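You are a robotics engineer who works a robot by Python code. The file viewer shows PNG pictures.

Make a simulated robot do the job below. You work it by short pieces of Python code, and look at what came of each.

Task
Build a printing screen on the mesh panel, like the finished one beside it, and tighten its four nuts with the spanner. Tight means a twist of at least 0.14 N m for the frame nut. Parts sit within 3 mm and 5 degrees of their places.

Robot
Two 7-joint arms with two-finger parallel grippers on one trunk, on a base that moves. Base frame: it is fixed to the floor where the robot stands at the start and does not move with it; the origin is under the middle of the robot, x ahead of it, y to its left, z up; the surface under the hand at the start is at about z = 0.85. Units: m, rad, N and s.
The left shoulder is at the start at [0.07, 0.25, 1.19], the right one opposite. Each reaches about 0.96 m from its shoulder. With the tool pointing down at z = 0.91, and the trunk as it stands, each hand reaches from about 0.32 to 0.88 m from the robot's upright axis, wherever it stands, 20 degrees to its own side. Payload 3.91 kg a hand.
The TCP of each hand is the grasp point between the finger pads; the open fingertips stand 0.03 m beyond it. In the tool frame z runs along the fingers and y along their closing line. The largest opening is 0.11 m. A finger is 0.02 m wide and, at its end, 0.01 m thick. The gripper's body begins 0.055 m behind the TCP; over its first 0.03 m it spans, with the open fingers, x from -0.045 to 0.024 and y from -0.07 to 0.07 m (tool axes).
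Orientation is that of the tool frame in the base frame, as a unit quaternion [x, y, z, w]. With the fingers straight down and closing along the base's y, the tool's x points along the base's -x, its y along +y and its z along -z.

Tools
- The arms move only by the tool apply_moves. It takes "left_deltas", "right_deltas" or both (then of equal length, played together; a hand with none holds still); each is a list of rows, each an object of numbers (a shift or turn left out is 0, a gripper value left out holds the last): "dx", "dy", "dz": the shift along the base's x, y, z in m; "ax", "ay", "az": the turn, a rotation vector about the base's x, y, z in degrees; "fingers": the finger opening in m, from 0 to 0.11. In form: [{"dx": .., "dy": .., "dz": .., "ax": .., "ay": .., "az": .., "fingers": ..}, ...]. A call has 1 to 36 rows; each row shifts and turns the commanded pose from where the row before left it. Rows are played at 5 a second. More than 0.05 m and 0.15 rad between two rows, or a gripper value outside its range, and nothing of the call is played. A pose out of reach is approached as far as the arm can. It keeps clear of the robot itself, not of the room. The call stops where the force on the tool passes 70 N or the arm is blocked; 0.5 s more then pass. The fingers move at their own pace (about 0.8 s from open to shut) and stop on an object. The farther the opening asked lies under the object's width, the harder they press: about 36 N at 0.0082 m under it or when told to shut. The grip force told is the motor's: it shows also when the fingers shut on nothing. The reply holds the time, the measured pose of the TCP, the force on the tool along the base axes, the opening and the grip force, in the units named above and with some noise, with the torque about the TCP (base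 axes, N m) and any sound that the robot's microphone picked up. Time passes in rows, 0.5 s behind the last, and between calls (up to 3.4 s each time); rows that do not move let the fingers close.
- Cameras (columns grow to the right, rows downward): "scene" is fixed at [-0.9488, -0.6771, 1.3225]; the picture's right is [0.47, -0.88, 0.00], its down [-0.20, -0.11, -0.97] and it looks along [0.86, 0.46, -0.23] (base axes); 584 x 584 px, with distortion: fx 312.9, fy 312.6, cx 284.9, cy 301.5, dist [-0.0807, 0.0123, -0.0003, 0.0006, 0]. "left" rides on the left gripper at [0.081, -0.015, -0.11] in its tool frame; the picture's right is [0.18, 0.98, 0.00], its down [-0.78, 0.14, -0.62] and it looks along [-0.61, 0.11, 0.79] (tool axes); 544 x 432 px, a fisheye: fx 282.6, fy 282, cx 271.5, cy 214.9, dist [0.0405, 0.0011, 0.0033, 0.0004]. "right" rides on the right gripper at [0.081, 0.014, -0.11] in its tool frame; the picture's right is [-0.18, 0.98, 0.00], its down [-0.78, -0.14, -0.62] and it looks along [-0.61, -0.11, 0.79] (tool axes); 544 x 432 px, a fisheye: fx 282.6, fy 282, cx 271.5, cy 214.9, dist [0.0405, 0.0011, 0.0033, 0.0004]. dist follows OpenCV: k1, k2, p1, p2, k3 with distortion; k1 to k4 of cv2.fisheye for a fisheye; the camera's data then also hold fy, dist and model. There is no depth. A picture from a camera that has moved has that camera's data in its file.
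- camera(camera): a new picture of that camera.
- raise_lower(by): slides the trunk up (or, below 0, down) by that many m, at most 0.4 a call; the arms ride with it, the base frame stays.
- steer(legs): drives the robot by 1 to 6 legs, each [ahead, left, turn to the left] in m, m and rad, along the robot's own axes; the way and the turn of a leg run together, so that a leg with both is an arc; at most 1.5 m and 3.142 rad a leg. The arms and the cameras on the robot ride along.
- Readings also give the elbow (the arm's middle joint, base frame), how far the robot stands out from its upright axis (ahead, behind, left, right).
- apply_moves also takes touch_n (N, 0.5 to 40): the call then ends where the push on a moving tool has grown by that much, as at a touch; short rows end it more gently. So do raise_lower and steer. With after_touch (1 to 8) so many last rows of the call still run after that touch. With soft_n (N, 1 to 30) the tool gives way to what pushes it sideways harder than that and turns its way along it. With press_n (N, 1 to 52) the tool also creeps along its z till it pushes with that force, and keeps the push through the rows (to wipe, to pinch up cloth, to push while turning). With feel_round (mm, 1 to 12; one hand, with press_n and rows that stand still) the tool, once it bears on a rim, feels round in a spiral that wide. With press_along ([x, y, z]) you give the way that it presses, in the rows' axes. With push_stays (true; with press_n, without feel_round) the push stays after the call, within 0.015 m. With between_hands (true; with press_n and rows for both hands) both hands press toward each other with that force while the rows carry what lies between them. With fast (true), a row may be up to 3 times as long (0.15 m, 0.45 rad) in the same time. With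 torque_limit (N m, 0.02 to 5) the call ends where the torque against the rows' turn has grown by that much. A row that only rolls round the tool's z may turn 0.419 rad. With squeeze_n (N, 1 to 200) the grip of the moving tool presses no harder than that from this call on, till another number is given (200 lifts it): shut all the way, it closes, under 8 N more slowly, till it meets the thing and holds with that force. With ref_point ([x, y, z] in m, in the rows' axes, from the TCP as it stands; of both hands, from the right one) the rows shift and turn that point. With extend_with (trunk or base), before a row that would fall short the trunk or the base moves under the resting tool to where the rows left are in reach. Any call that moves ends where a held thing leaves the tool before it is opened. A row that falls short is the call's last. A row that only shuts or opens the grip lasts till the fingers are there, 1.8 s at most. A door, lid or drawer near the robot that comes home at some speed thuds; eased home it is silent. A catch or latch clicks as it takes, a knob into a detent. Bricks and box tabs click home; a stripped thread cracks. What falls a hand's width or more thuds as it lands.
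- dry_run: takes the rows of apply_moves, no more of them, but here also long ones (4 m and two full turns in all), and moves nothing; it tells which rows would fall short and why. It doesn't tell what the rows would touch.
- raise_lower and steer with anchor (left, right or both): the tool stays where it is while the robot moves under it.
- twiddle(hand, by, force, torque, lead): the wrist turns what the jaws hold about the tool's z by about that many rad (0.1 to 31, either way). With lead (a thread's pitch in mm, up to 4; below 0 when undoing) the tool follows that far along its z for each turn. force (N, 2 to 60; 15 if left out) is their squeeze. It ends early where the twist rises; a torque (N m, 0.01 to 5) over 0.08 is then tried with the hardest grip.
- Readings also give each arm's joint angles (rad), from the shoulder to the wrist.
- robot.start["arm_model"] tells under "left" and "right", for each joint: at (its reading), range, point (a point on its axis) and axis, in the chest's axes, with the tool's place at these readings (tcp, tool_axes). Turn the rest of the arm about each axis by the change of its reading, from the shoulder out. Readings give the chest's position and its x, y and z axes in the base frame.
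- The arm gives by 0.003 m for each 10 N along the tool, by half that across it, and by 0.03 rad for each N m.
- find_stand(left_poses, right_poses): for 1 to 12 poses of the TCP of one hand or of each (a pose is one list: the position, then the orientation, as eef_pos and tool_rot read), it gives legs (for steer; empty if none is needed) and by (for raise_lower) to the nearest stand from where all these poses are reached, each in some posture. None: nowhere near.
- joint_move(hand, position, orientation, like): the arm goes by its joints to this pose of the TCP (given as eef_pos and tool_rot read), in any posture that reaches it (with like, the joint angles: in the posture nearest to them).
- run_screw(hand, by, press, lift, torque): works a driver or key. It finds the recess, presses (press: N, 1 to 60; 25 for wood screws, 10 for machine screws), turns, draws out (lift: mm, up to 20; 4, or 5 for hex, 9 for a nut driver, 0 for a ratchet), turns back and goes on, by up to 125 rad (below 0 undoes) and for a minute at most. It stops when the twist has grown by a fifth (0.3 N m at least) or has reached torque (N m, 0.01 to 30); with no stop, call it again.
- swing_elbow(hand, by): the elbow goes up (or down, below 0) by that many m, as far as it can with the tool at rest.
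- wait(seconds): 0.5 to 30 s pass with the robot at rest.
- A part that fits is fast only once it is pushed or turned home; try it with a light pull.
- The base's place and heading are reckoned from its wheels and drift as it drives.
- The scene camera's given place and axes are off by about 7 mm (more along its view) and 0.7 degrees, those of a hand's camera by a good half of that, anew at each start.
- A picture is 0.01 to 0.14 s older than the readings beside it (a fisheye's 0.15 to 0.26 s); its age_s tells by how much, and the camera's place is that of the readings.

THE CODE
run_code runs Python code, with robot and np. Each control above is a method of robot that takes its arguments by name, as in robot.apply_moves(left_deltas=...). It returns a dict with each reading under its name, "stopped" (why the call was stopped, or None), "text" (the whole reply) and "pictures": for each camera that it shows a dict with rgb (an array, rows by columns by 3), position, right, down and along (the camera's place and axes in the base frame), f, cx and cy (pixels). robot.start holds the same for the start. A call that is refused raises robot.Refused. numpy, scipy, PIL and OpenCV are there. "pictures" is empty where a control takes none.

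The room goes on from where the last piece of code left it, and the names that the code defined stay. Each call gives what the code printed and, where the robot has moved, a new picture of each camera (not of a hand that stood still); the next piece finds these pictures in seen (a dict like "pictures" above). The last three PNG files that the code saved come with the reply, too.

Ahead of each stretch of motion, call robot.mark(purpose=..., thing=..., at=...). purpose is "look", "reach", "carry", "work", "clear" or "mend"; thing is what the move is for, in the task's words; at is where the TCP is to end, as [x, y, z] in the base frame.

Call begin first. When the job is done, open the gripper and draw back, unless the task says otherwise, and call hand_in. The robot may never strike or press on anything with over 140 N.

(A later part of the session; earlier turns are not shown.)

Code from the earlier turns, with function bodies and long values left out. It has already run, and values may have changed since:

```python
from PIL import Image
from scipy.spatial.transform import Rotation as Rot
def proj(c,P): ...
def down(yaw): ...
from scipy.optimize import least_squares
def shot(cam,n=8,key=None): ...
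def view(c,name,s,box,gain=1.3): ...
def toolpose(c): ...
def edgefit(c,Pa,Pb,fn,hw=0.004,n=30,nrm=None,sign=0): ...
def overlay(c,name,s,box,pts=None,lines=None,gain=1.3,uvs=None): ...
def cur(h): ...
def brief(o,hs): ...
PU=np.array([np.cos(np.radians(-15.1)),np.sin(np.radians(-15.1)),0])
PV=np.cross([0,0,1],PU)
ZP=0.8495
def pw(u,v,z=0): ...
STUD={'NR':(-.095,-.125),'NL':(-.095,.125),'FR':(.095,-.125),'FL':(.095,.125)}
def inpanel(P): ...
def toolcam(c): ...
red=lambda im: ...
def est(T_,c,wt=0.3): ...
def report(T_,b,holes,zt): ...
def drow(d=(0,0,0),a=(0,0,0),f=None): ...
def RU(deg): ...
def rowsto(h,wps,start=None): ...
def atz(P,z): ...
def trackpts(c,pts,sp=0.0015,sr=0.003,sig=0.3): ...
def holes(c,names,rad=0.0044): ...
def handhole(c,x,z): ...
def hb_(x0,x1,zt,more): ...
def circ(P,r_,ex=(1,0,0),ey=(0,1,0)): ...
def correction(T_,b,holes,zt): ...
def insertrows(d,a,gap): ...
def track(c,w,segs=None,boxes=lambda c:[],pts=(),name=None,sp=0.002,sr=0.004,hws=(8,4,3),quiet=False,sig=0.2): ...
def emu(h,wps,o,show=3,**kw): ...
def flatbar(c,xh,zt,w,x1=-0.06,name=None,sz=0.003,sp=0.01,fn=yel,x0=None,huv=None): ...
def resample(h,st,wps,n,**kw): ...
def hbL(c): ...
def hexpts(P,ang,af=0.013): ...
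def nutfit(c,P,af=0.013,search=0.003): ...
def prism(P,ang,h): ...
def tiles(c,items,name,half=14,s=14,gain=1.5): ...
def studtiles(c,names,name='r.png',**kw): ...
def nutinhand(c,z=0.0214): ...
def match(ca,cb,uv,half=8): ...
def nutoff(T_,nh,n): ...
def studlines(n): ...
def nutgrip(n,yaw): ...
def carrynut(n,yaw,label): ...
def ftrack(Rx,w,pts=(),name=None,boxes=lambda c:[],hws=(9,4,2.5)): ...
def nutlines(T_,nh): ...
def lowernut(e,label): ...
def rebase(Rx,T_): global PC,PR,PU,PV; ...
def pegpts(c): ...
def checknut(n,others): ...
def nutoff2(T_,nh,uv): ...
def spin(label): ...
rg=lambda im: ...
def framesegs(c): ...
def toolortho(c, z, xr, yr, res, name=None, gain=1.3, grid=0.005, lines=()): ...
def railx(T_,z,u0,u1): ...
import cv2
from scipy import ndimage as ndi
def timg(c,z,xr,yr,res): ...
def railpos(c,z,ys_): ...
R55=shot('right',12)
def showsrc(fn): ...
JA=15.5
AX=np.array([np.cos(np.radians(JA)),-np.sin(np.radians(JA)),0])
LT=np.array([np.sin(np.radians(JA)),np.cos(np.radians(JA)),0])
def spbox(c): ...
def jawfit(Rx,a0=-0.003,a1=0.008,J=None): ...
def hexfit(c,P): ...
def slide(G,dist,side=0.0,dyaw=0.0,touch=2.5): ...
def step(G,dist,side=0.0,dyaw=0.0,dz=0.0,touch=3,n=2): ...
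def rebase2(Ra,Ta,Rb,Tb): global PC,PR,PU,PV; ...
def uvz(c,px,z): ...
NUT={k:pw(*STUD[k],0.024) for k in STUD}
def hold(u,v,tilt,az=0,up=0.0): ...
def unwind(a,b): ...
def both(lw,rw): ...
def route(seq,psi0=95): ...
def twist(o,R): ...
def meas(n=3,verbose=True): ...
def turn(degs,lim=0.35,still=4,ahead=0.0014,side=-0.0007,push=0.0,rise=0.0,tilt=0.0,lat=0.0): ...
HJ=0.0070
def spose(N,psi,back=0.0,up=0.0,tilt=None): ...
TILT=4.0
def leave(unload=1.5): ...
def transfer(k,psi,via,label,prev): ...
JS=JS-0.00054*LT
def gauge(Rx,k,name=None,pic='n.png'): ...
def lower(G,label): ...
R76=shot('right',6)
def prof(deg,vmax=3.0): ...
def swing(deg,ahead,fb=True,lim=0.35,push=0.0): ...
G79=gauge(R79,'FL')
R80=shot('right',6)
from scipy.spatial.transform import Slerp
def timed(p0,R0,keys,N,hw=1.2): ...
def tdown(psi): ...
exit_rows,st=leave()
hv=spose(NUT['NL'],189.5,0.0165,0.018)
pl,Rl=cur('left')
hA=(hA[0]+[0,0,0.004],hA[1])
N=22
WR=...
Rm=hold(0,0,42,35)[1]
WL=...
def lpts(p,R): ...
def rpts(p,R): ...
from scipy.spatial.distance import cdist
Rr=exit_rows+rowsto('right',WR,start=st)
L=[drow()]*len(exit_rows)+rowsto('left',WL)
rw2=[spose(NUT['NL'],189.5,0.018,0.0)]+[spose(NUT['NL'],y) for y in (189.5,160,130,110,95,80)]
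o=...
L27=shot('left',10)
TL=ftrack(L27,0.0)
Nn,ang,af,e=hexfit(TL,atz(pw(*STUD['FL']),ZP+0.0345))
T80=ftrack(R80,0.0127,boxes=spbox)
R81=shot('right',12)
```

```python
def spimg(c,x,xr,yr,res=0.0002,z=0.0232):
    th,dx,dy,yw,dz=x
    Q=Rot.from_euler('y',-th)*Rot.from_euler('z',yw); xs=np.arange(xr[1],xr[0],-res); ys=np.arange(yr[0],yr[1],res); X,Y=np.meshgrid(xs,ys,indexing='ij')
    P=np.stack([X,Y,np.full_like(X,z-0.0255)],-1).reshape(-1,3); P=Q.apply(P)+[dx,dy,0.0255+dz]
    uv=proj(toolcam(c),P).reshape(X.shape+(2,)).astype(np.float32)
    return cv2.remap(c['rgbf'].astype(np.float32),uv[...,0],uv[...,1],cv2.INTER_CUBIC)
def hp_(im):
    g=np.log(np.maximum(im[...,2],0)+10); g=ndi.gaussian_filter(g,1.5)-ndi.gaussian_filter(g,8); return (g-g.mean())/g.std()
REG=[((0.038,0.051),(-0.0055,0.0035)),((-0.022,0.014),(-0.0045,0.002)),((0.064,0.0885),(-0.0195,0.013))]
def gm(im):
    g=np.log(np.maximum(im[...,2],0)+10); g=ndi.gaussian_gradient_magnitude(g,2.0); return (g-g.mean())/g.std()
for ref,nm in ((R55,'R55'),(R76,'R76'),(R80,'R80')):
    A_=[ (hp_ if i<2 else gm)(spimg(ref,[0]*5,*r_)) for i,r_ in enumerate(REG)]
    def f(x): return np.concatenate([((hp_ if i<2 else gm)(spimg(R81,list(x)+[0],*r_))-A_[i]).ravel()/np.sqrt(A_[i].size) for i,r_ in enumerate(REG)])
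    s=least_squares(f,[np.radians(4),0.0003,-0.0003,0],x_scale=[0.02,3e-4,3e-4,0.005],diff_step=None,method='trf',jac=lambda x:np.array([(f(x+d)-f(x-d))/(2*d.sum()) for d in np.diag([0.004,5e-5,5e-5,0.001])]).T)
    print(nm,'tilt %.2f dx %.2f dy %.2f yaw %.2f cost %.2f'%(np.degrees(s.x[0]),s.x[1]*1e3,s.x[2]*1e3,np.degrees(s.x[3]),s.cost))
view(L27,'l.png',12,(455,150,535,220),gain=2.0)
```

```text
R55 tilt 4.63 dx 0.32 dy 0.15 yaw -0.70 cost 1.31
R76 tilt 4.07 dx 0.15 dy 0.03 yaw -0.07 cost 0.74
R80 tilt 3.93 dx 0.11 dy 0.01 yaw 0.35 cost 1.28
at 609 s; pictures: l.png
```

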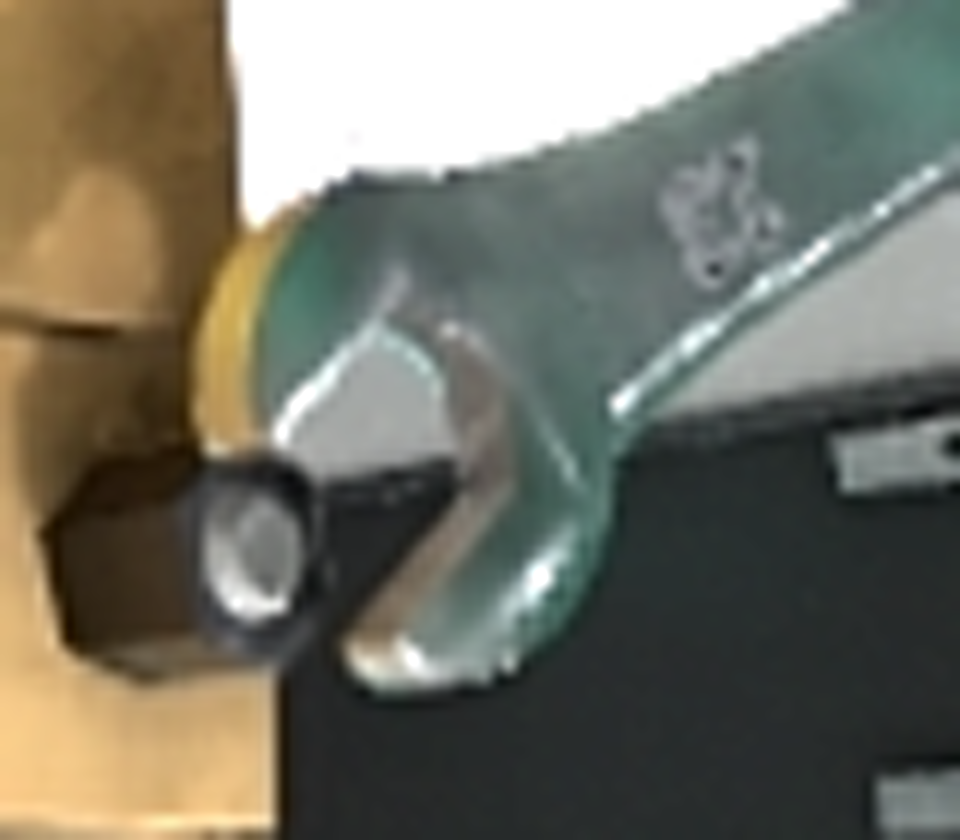

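```python
JS0=np.array([0.0755,-0.0030,0.0255]); AX0=AX.copy(); LT0=LT.copy(); PIV=np.array([0,0,0.0255])
def setgrip(th,dx,dy,yw):
    global SQ,JS,AX,LT,NZ,JT
    SQ=Rot.from_euler('y',-th,degrees=True)*Rot.from_euler('z',yw,degrees=True)
    JS=SQ.apply(JS0-PIV)+PIV+[dx,dy,0]; AX=SQ.apply(AX0); LT=SQ.apply(LT0); NZ=SQ.apply([0,0,1]); JT=JS-0.0029*NZ
setgrip(4.55,0.0003,0.00015,-0.7)
def spose(N,psi,back=0.0,up=0.0,tilt=None):
    a=np.array([np.cos(np.radians(psi+180+JA)),np.sin(np.radians(psi+180+JA)),0])
    R=Rot.from_rotvec(np.cross([0,0,1],a)*np.radians(TILT if tilt is None else tilt))*down(psi)*SQ.inv()
    return np.array(N)+[0,0,HJ+up]-back*a-R.apply(JS),R
def jawfit(Rx,a0=-0.003,a1=0.008):
    tc=toolcam(Rx); J=JT; out=[]
    for sg in (1,-1):
        E=edgefit(tc,J+a0*AX+sg*0.0069*LT,J+a1*AX+sg*0.0069*LT,lambda im:im[...,2],hw=0.0012,n=12,nrm=sg*LT,sign=1)
        a=(E-J)@AX; l=(E-J)@LT; k=np.polyfit(a,l,1); out.append((k[1]+k[0]*0.003,np.degrees(k[0])))
    return np.round([out[0][0]*1e3,out[1][0]*1e3,(out[0][0]+out[1][0])*500,out[0][1],out[1][1]],2)
def gauge(Rx,k,name=None,pic='n.png',pts=()):
    T_=ftrack(Rx,0.0127,boxes=spbox,name=name,pts=pts); p,R=est(T_,Rx)
    N,ang,af,e=hexfit(T_,atz(pw(*STUD[k]),ZP+0.0345))
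    pt,Rt=T_['tool']; Nt=Rt.T@(N-pt); d=Nt-JT; p=pt+Rt@JS-R.apply(JS)
    a=Rt@AX; psi=np.degrees(np.arctan2(a[1],a[0]))-180-JA; psi=(psi+90)%360-90; need=((ang+30-180-JA-psi)+30)%60-30
    jf=jawfit(Rx); tips=min((p+R.apply([x,y,0.0335]))[2] for x in (-.01,.01) for y in (-.0165,.0165))-ZP-0.024
    print('tool',np.round(p,4),'yaw %.2f'%psi,'| nut',np.round(N,4),'ang %.1f af %.1f e %.3f'%(ang,af*1e3,e),'| ahead %.2f side %.2f | jaw mid over wood %.1f fingertips %.1f | yaw needs %+.1f'%(d@AX*1e3,d@LT*1e3,((pt+Rt@JS)[2]-ZP-0.024)*1e3,tips*1e3,need),'| jaw',jf)
    if pic:
        L=[[pt+Rt@(JT+a*AX+sg*0.0067*LT) for a in (-0.004,0.022)] for sg in (1,-1)]
        overlay(T_,pic,9,(190,0,290,100),lines=[hexpts(N,ang)]+L,gain=1.4)
    return dict(T=T_,p=p,R=R,N=N,ang=ang,psi=psi,need=need,Nt=Nt,ahead=d@AX,side=d@LT,jc=jf[2]*1e-3)
print(jawfit(R81))
robot.mark(purpose='work',thing='hold the frame down by its left bar',at=[float(x) for x in cur('left')[0]-[0,0,0.004]])
o=robot.apply_moves(left_deltas=[drow(-0.002*PV)]+[drow() for i in range(6)],press_n=10,press_along=[0,0,-1],push_stays=True); brief(o,['left'])
R82=shot('right',8); T82=ftrack(R82,0.0127,boxes=spbox); 
pp,RR=toolpose(R82); pt,Rt=T82['tool']
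rebase(R82,T82); NUT={k:pw(*STUD[k],0.024) for k in STUD}; HD=np.degrees(np.arctan2(PU[1],PU[0]))
L28=shot('left',8); TL=ftrack(L28,0.0); p,R=est(TL,L28); print('tips in panel',inpanel(p+R.apply([-0.007,0,0.031])))
G82=gauge(R82,'NL')
def sideview(G,TL,name='l.png',box=(455,150,535,220)):
    pt,Rt=G['T']['tool']; W=lambda a,l,z: pt+Rt@(JT+a*AX+l*LT+z*NZ)
    L=[[W(0.010,-0.0067,z),W(-0.004,-0.0067,z),W(-0.0075,0,z),W(-0.004,0.0067,z),W(0.010,0.0067,z)] for z in (0,0.0058)]
    overlay(TL,name,12,box,lines=L+[hexpts(G['N'],G['ang']),hexpts(atz(G['N'],ZP+0.024),G['ang'])],gain=2.0)
sideview(G82,TL)
```

```text
[ 6.79 -6.77  0.01  0.34 -3.5 ]
t 611.0 stopped: None
   left_mean force [-1.52, 2.0, 9.97]
   left_still pressing with 10
   right_mean force [-0.17, 0.06, -0.81]
   left joints allow a turn about the tool's z of [2.094, -4.887]
  left pose [ 0.7091 -0.1778  0.9058] ypr [ 72.54  15.43 -39.73] read [0.7093, -0.1785, 0.9069] F [-2.5, 2.0, 8.8] T [-0.06, 0.13, -0.02] w 0.0 g 24.9
   q [1.552, 0.443, -1.909, 1.618, -0.942, 0.717, -1.045] elbow [0.6509, 0.2716, 1.1734]
track: n 109 med 0.07 corr mm/mrad [  6.7   2.4  -2.5  -0.9  -0.3 -12.7] sd [0.3  0.34 1.2  4.16 4.88 0.74] bias -0.04 {3: (2, -0.03), 4: (52, -0.02), 6: (55, 0.0)} pts []
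panel moved mm [ 0.9795 -9.9681  0.    ] heading -17.45645761206793
track: n 194 med 0.15 corr mm/mrad [-1.1  2.1 -1.   0.7  1.4  1.8] sd [0.17 0.14 0.3  1.82 2.43 0.9 ] bias 0.18 {0: (24, -0.07), 1: (28, 0.13), 2: (36, -0.03), 3: (22, 0.84), 4: (40, -0.08), 6: (44, -0.74)} pts []
tips in panel [0.0495 0.1259 0.0276]
track: n 109 med 0.07 corr mm/mrad [ 0.1  0.  -2.5 -1.   0.7 -0. ] sd [0.3  0.34 1.2  4.15 4.89 0.74] bias -0.04 {3: (2, -0.0), 4: (52, -0.01), 6: (55, -0.0)} pts []
tool [ 0.4849 -0.1665  0.9282] yaw 189.51 | nut [ 0.5628 -0.1482  0.884 ] ang 51.6 af 13.1 e 0.053 | ahead 8.29 side -0.98 | jaw mid over wood 18.0 fingertips 20.3 | yaw needs -3.4 | jaw [ 6.82 -6.71  0.06  0.4  -3.03]
at 611 s; pictures: scene, n.png, l.png
```

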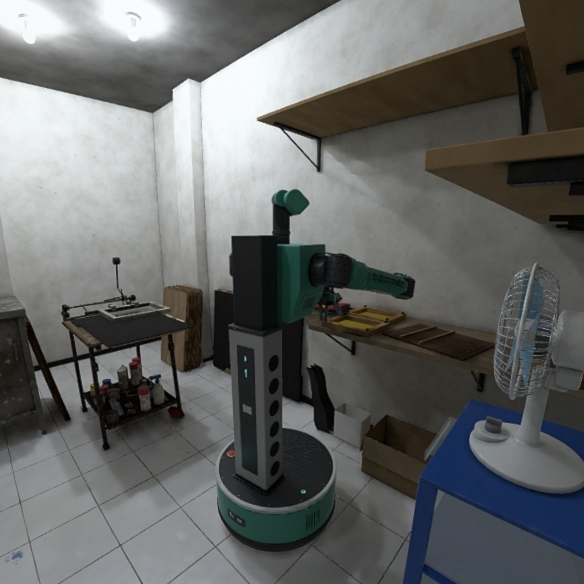

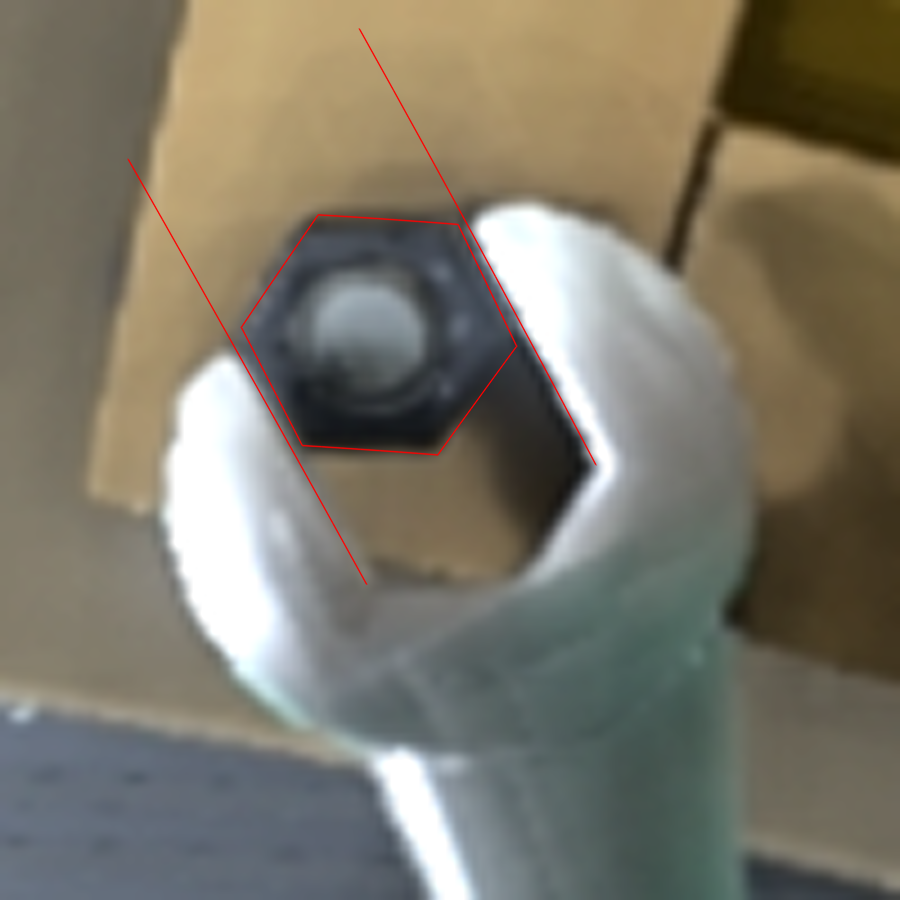

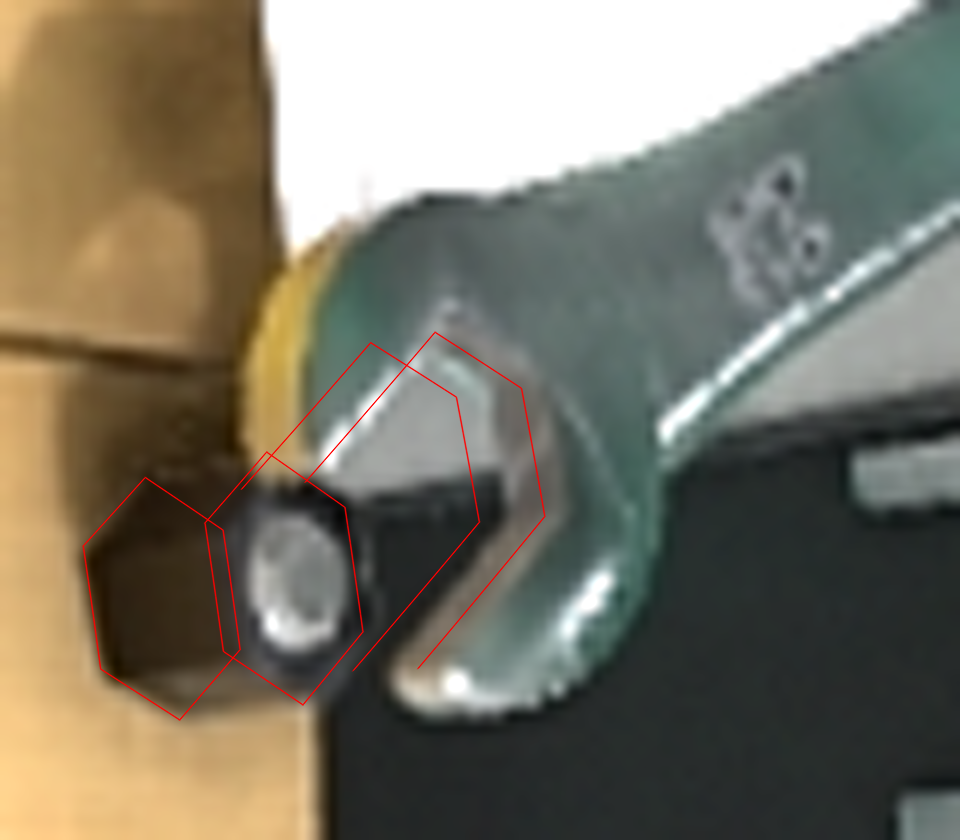

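```python
G=G82; psi=G['psi']-2.6; N=atz(G['N'],ZP+0.024)
robot.mark(purpose='carry',thing='spanner onto the near-left nut',at=[float(x) for x in spose(N,psi)[0]])
def blendpose(G,N,psi,b,u,s):
    p,R=spose(N,psi,b,u); Rb=Slerp([0,1],Rot.concatenate([G['R'],R]))([s])[0]; return p+R.apply(JS)-Rb.apply(JS),Rb
W=[blendpose(G,N,psi,b,u,s) for b,u,s in ((0.012,0.012,0.3),(0.017,0.0105,0.65),(0.0185,0.007,1),(0.0188,0.003,1),(0.018,0.001,1),(0.0165,0.0005,1))]
rows=rowsto('right',W,start=(G['p'],G['R']))
t=robot.dry_run(right_deltas=rows+rowsto('right',[spose(N,y) for y in (psi,160,130,110,95)],start=W[-1]))['text']; print(t)
if 'every row' in t:
    o=robot.apply_moves(right_deltas=rows,touch_n=3); brief(o,['right'])
    R83=shot('right',6); G83=gauge(R83,'NL'); L29=shot('left',6); sideview(G83,ftrack(L29,0.0))
```

```text
every row is in reach
t 612.8 stopped: None
   left_still pressing with 10
   right joints allow a turn about the tool's z of [4.538, -1.571]
  right pose [ 0.4714 -0.1681  0.9146] ypr [-173.31   -1.07   -1.37] read [0.4704, -0.1679, 0.9138] F [0.5, 0.5, -0.7] T [-0.04, 0.02, -0.01] w 0.0125 g 35.7
   q [1.281, 0.452, -1.607, 2.375, 1.255, -1.672, -1.487] elbow [0.5187, -0.5306, 1.0822]
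track: n 101 med 0.04 corr mm/mrad [ 0.6  1.6 -2.2 -1.   0.9  0.2] sd [0.23 0.33 1.12 4.04 4.86 0.57] bias -0.02 {3: (2, -0.01), 4: (46, -0.0), 6: (53, -0.0)} pts []
tool [ 0.472  -0.1665  0.9123] yaw 187.34 | nut [ 0.5628 -0.1478  0.884 ] ang 55.1 af 13.1 e 0.036 | ahead 16.86 side -0.22 | jaw mid over wood 8.4 fingertips 4.8 | yaw needs +2.2 | jaw [ 6.87 -6.63  0.12  0.18 -4.41]
track: n 197 med 0.16 corr mm/mrad [-1.2  2.1 -0.7  2.   0.1  2.1] sd [0.16 0.14 0.27 1.8  2.18 0.88] bias 0.12 {0: (23, -0.11), 1: (28, 0.12), 2: (36, -0.05), 3: (24, 0.92), 4: (40, -0.04), 6: (46, -0.14)} pts []
at 613 s; pictures: scene, right, n.png, l.png
```

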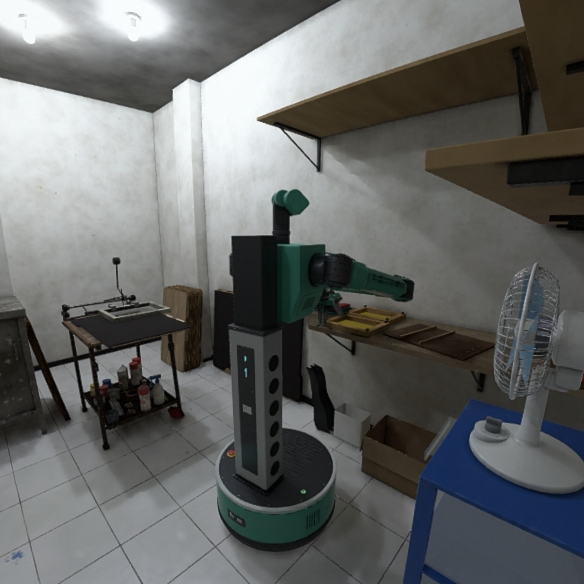

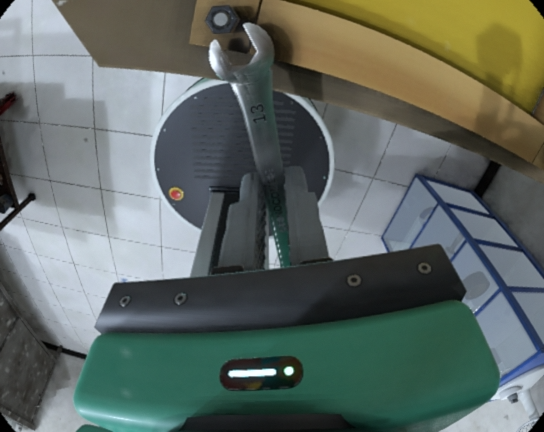

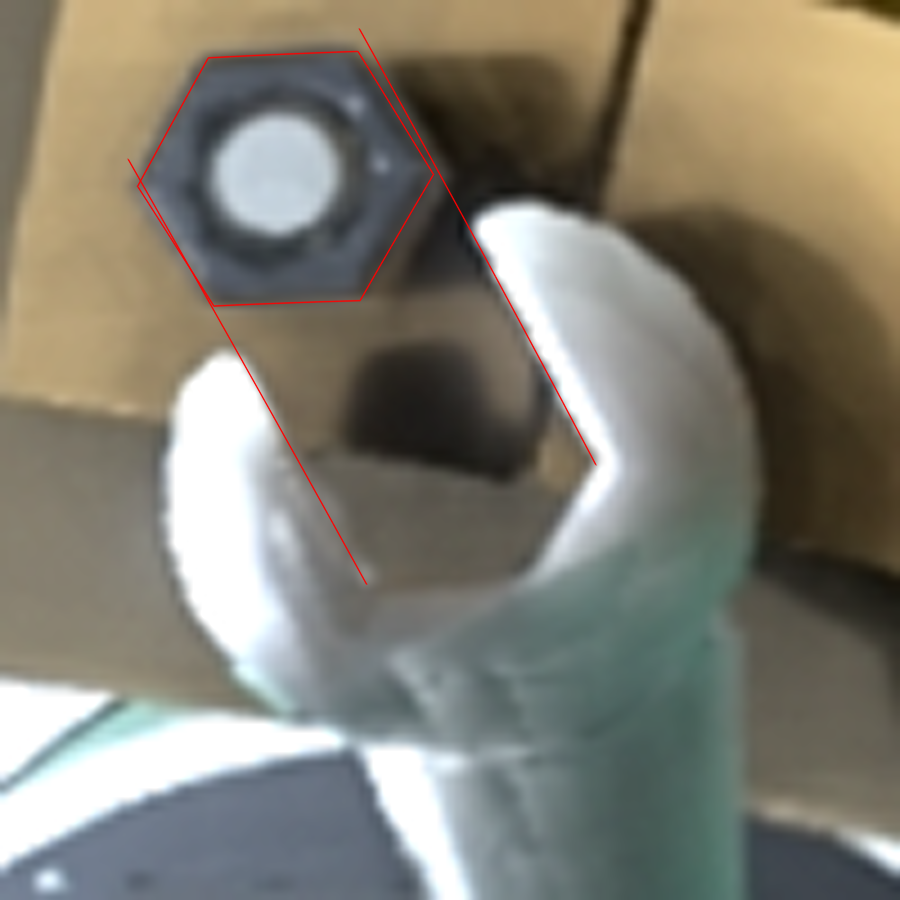

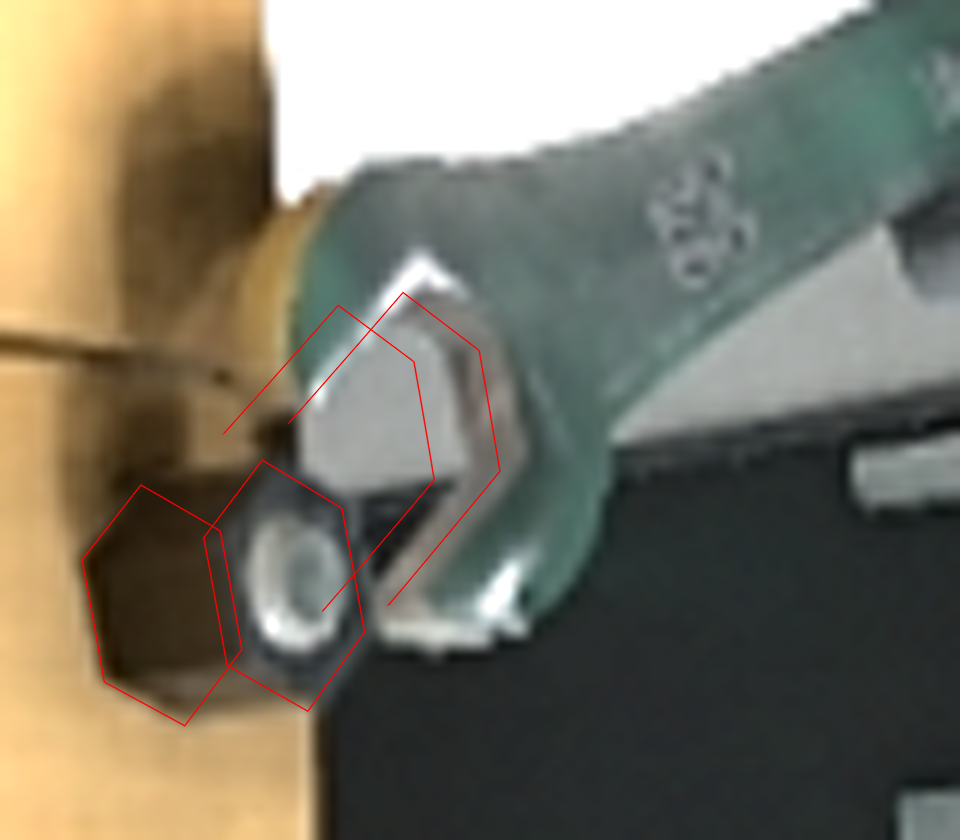

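```python
o=step(G83,0.0028,-0.0003,2.1,-0.002,touch=None,n=3)
R84=shot('right',6); G84=gauge(R84,'NL'); L30=shot('left',6); sideview(G84,ftrack(L30,0.0))
```

```text
t 613.7 stopped: None
   left_still pressing with 10
   right joints allow a turn about the tool's z of [4.712, -1.571]
  right pose [ 0.4742 -0.1689  0.9112] ypr [-171.57   -0.95   -1.3 ] read [0.4749, -0.1702, 0.9109] F [-0.6, -0.3, -1.7] T [-0.01, -0.03, 0.0] w 0.0125 g 36.2
   q [1.283, 0.457, -1.611, 2.368, 1.255, -1.665, -1.527] elbow [0.5202, -0.5301, 1.0812]
track: n 104 med 0.06 corr mm/mrad [ 0.1  2.3 -0.3 -1.4  0.5 -7.4] sd [0.22 0.29 1.09 3.98 4.86 0.55] bias 0.02 {3: (3, 0.0), 4: (48, 0.0), 6: (53, -0.01)} pts []
tool [ 0.4742 -0.1666  0.9109] yaw 188.65 | nut [ 0.5627 -0.148   0.884 ] ang 57.0 af 13.3 e 0.045 | ahead 14.24 side 1.00 | jaw mid over wood 6.8 fingertips 3.4 | yaw needs +2.8 | jaw [ 6.87 -6.85  0.01 -0.1  -2.97]
track: n 195 med 0.14 corr mm/mrad [-1.2  2.  -0.8  2.1  0.2  2.2] sd [0.17 0.14 0.28 1.86 2.27 0.88] bias 0.13 {0: (24, -0.09), 1: (28, 0.12), 2: (36, -0.05), 3: (24, 0.93), 4: (40, -0.04), 6: (43, -0.35)} pts []
at 614 s; pictures: scene, n.png, l.png
```

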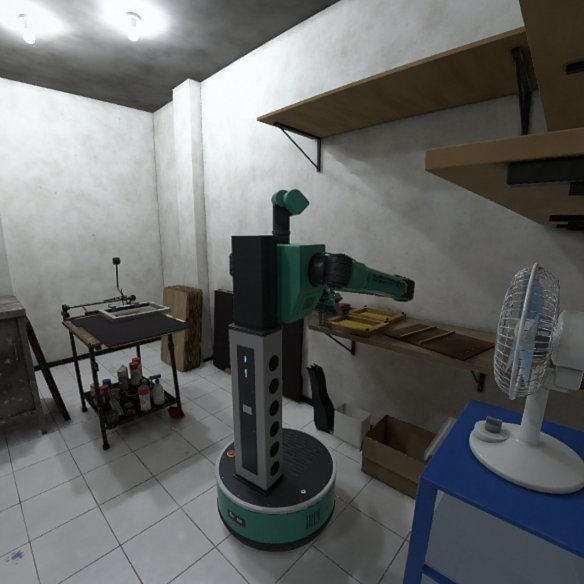

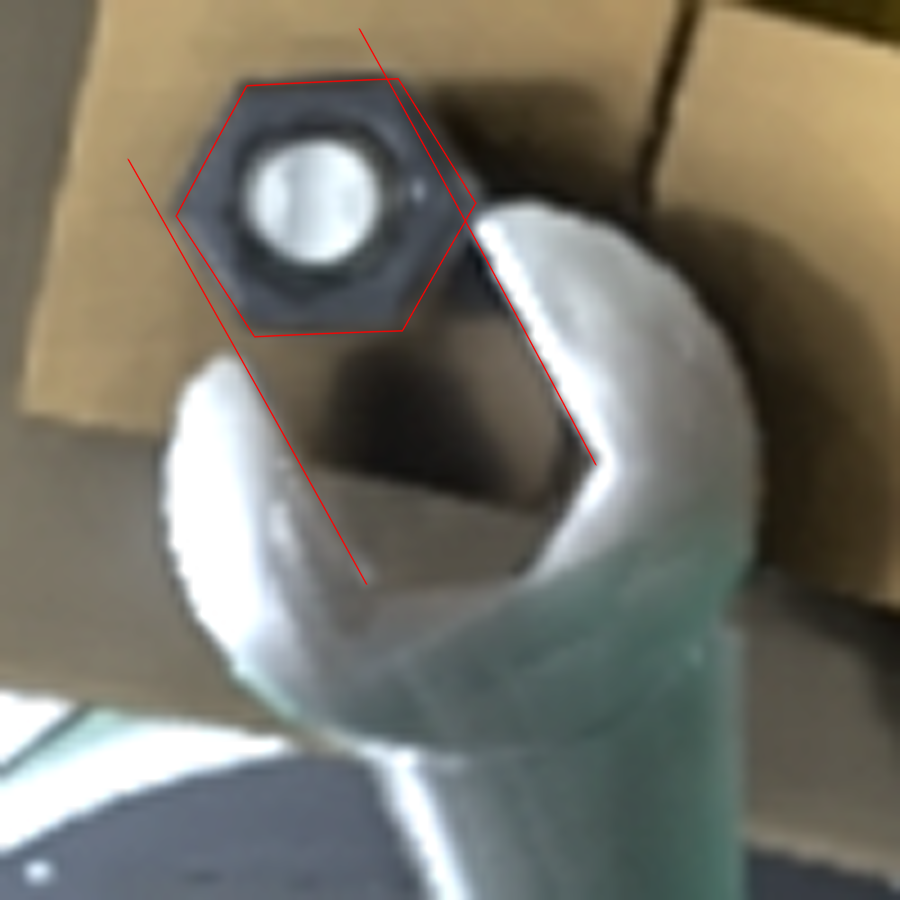

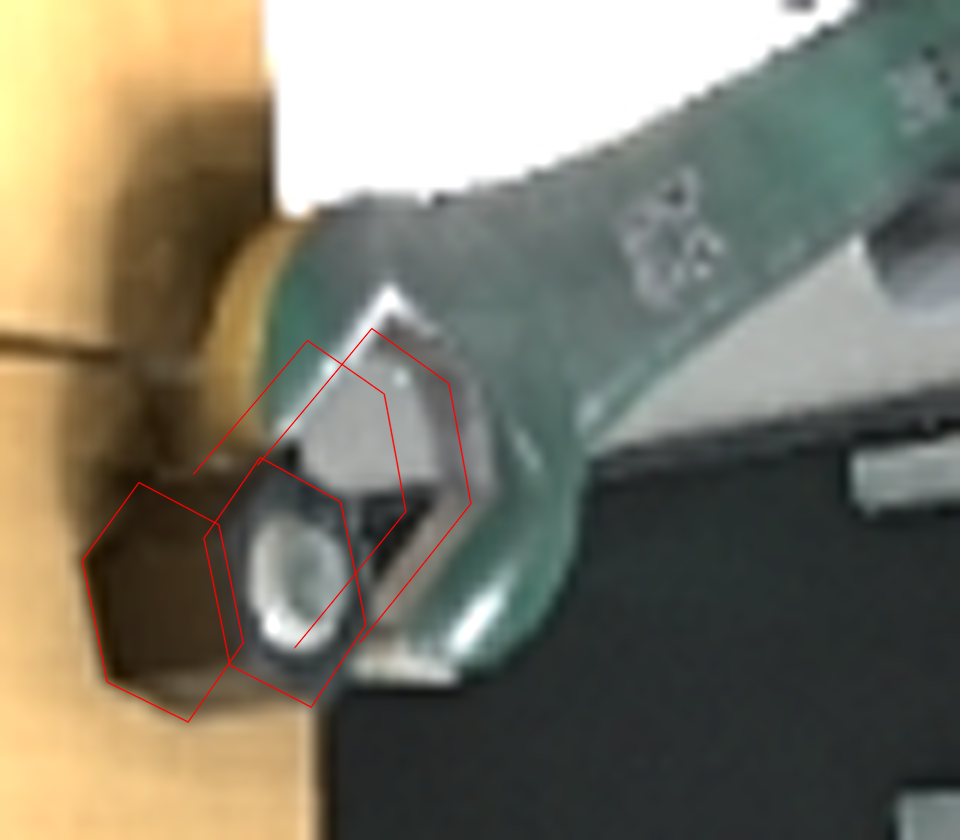

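```python
o=step(G84,0.0002,0.001,0.7,0.0,touch=None,n=2)
R85=shot('right',6); G85=gauge(R85,'NL')
```

```text
t 614.2 stopped: None
   left_still pressing with 10
   right joints allow a turn about the tool's z of [4.712, -1.571]
  right pose [ 0.4744 -0.1705  0.9124] ypr [-170.95   -0.93   -1.25] read [0.4754, -0.1696, 0.9116] F [-1.0, 0.2, -1.0] T [-0.02, 0.06, -0.01] w 0.0125 g 35.7
   q [1.286, 0.461, -1.611, 2.368, 1.258, -1.663, -1.543] elbow [0.519, -0.5321, 1.0818]
track: n 106 med 0.05 corr mm/mrad [ 0.2  2.7 -1.4 -1.4  0.8 -6.2] sd [0.22 0.29 1.09 3.97 4.86 0.54] bias -0.0 {3: (3, -0.02), 4: (50, -0.01), 6: (53, -0.0)} pts []
tool [ 0.4746 -0.1678  0.9109] yaw 189.34 | nut [ 0.5626 -0.148   0.884 ] ang 56.6 af 13.3 e 0.042 | ahead 14.19 side 0.78 | jaw mid over wood 6.8 fingertips 3.4 | yaw needs +1.7 | jaw [ 6.87 -6.61  0.13 -0.11 -4.25]
at 614 s; pictures: scene, n.png
```

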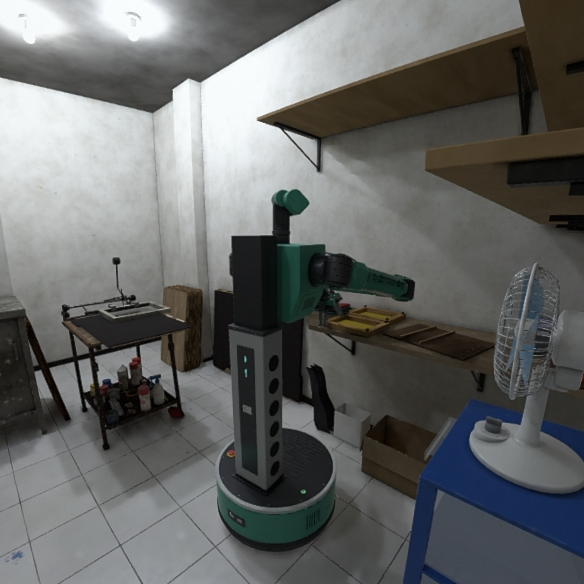

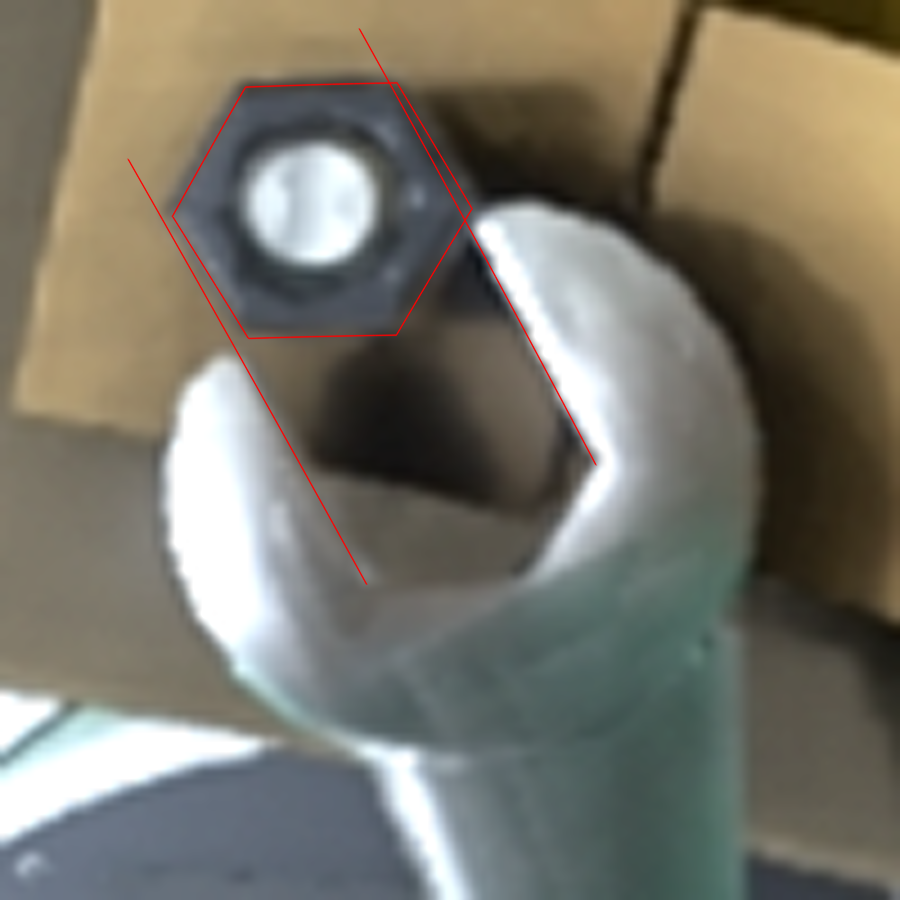

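```python
o=step(G85,0.0001,0.0007,0.0,0.0,touch=None,n=1)
R86=shot('right',6); G86=gauge(R86,'NL')
if abs(G86['side']-0.00005)<0.0003:
    o=step(G86,G86['ahead']-0.0006,0.0,0,0.0,touch=4,n=7)
    R87=shot('right',6); G87=gauge(R87,'NL',pic='n2.png')
```

```text
t 614.8 stopped: None
   left_still pressing with 10
   right joints allow a turn about the tool's z of [4.712, -1.571]
  right pose [ 0.4751 -0.1697  0.9111] ypr [-170.57   -0.99   -1.17] read [0.474, -0.1719, 0.9114] F [-0.1, 0.7, -2.2] T [0.01, 0.04, 0.13] w 0.0125 g 35.9
   q [1.286, 0.466, -1.609, 2.37, 1.258, -1.662, -1.552] elbow [0.5145, -0.534, 1.0854]
track: n 106 med 0.06 corr mm/mrad [ 0.   1.  -0.5 -3.3  1.2 -4.4] sd [0.22 0.29 1.08 3.97 4.86 0.54] bias 0.06 {3: (3, -0.0), 4: (51, -0.02), 6: (52, -0.02)} pts []
tool [ 0.4751 -0.1687  0.9106] yaw 189.82 | nut [ 0.5626 -0.148   0.884 ] ang 55.6 af 13.3 e 0.042 | ahead 13.86 side 0.52 | jaw mid over wood 6.5 fingertips 3.0 | yaw needs +0.3 | jaw [ 6.89 -6.62  0.13  0.04 -3.85]
at 615 s; pictures: scene, n.png
```

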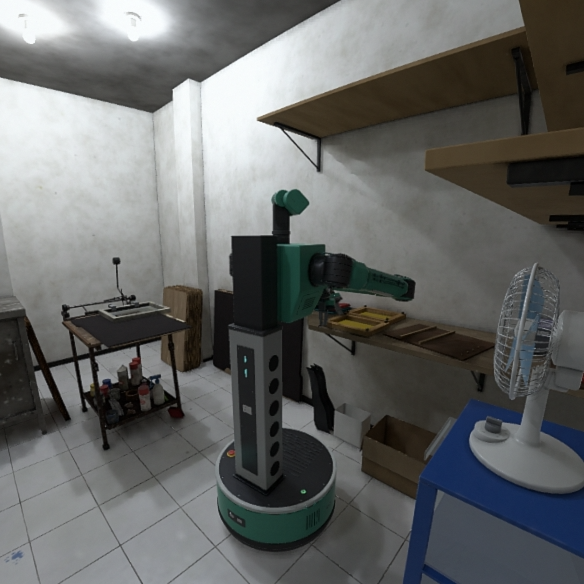

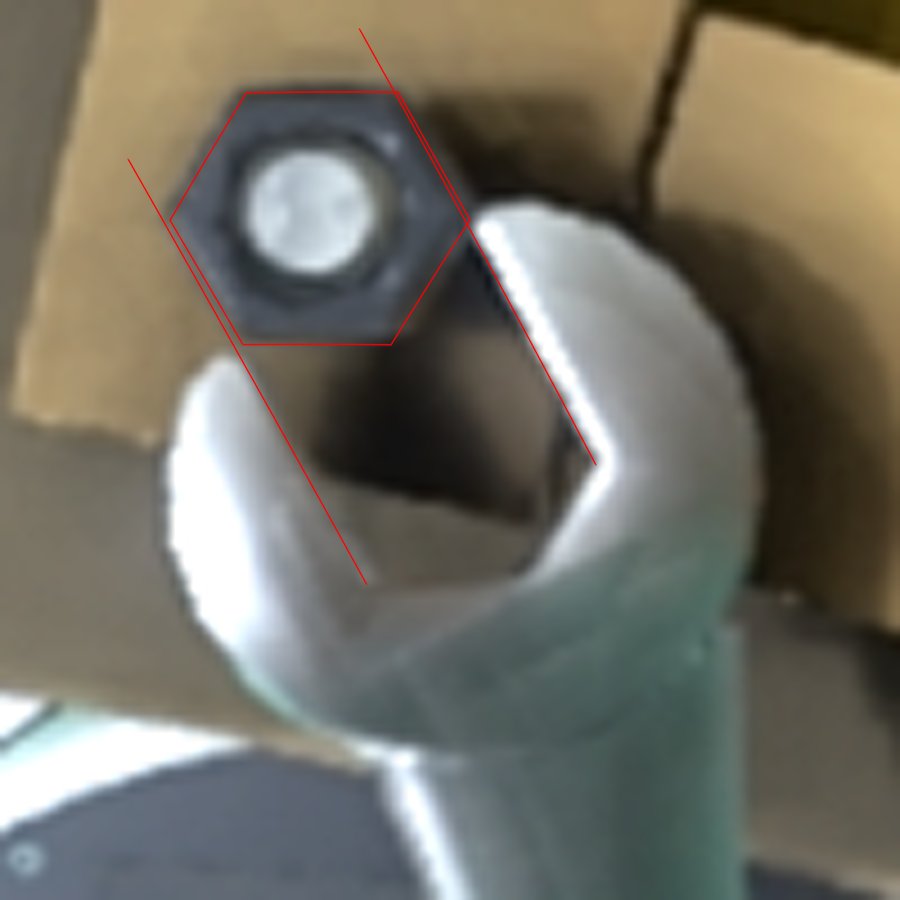

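```python
R=G86['R']; a=R.apply(AX); a[2]=0; a/=np.linalg.norm(a); l=R.apply(LT); l[2]=0
rows=[drow(a*d+l*s) for d,s in ((0.001,-0.0003),(0.0015,-0.0001),(0.002,0),(0.0025,0),(0.0025,0),(0.002,0),(0.0015,0))]
o=robot.apply_moves(right_deltas=rows,touch_n=5); brief(o,['right'])
R87=shot('right',6); G87=gauge(R87,'NL'); L31=shot('left',6); sideview(G87,ftrack(L31,0.0))
```

```text
t 616.3 stopped: stopped in row 5 (right hand): the force on the tool changed by as much as was asked; the commanded pose now lies on the row's line, as far along as the tool got
   left_still pressing with 10
   right joints allow a turn about the tool's z of [4.712, -1.571]
   stopped in row 5 (right hand) the force on the tool changed by as much as was asked; the commanded pose now lies on the row's line, as far along as the tool got
  right pose [ 0.4795 -0.1672  0.9113] ypr [-170.78   -1.05   -1.31] read [0.4794, -0.1693, 0.9109] F [-1.0, 0.1, -0.5] T [0.02, 0.0, 0.04] w 0.0125 g 35.5
   q [1.286, 0.459, -1.611, 2.358, 1.257, -1.66, -1.553] elbow [0.5204, -0.5291, 1.0845]
track: n 103 med 0.05 corr mm/mrad [-1.  -0.6 -1.3 -0.8  0.6  5.3] sd [0.21 0.3  1.08 3.99 4.87 0.55] bias -0.01 {3: (2, 0.01), 4: (51, -0.01), 6: (50, -0.01)} pts []
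tool [ 0.4785 -0.1678  0.9099] yaw 190.16 | nut [ 0.5621 -0.1481  0.884 ] ang 51.5 af 13.8 e 0.042 | ahead 9.71 side 0.19 | jaw mid over wood 6.0 fingertips 2.4 | yaw needs -4.1 | jaw [ 6.94 -6.45  0.24  0.06 -2.94]
track: n 196 med 0.16 corr mm/mrad [-2.4  1.9 -2.6  2.   2.9  6.5] sd [0.16 0.13 0.28 1.84 2.22 0.83] bias 0.18 {0: (26, -0.05), 1: (28, 0.08), 2: (36, -0.02), 3: (21, 0.5), 4: (41, -0.07), 6: (44, -0.61)} pts []
at 616 s; pictures: scene, right, n.png, l.png
```

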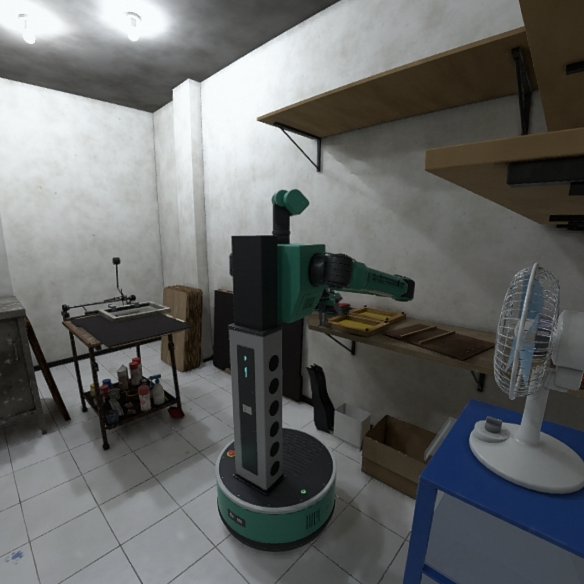

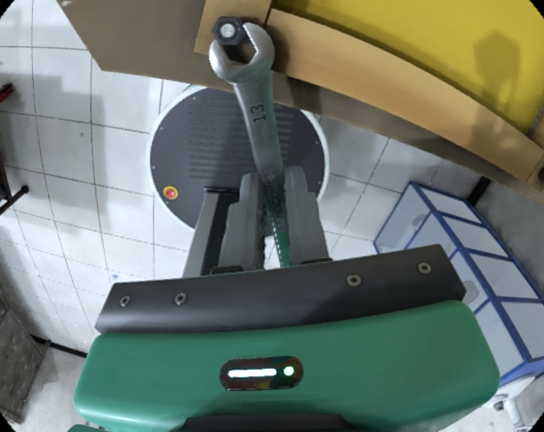

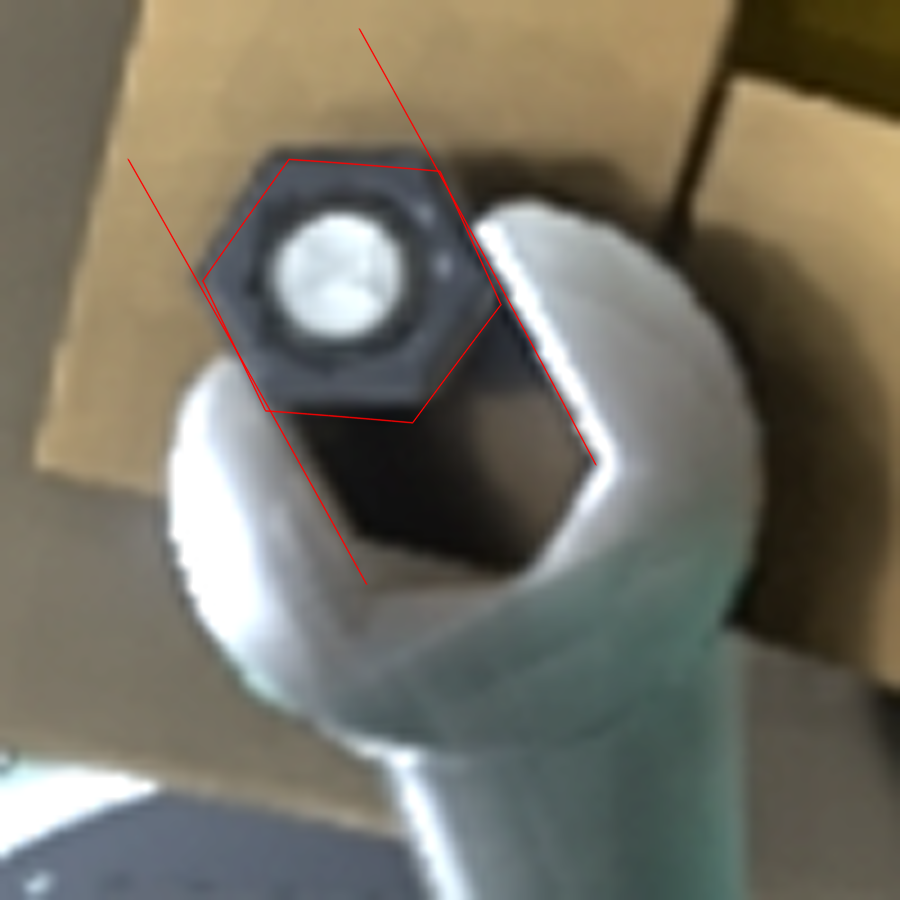

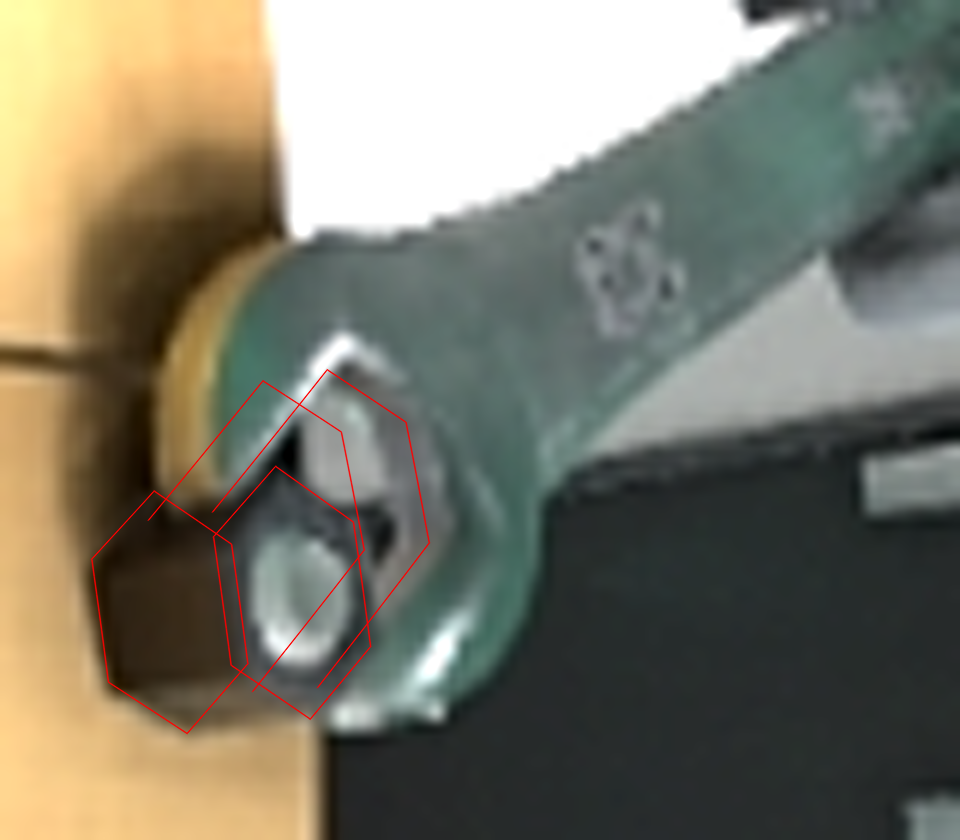

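```python
o=step(G87,0.0098,0.0,0,0.0005,touch=5,n=5)
R88=shot('right',6); G88=gauge(R88,'NL'); L32=shot('left',6); sideview(G88,ftrack(L32,0.0))
```

```text
t 617.6 stopped: stopped in row 4 (right hand): the force on the tool changed by as much as was asked; the commanded pose now lies on the row's line, as far along as the tool got
   left_still pressing with 10
   right joints allow a turn about the tool's z of [4.712, -1.396]
   stopped in row 4 (right hand) the force on the tool changed by as much as was asked; the commanded pose now lies on the row's line, as far along as the tool got
  right pose [ 0.4816 -0.1668  0.9103] ypr [-170.54   -0.9    -1.19] read [0.4802, -0.1667, 0.9109] F [-0.4, 0.6, -0.2] T [0.02, 0.05, 0.12] w 0.0125 g 36.2
   q [1.288, 0.456, -1.609, 2.351, 1.26, -1.658, -1.559] elbow [0.5204, -0.5315, 1.0828]
track: n 108 med 0.05 corr mm/mrad [-1.8 -1.  -0.3 -1.7  0.7  7.5] sd [0.21 0.27 1.07 3.96 4.86 0.54] bias 0.03 {3: (3, 0.03), 4: (52, -0.01), 6: (53, -0.0)} pts []
tool [ 0.4798 -0.1678  0.9099] yaw 190.53 | nut [ 0.5619 -0.1481  0.884 ] ang 49.2 af 14.0 e 0.042 | ahead 8.35 side 0.18 | jaw mid over wood 5.8 fingertips 2.4 | yaw needs -6.8 | jaw [ 6.93 -6.35  0.29  0.07 -5.5 ]
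track: n 188 med 0.12 corr mm/mrad [-3.   1.9 -2.7 -0.7  1.9 11.2] sd [0.16 0.13 0.28 1.8  2.3  0.86] bias 0.12 {0: (27, -0.03), 1: (28, 0.05), 2: (36, -0.01), 3: (18, 0.65), 4: (41, -0.03), 6: (38, -0.19)} pts []
at 618 s; pictures: scene, n.png, l.png
```

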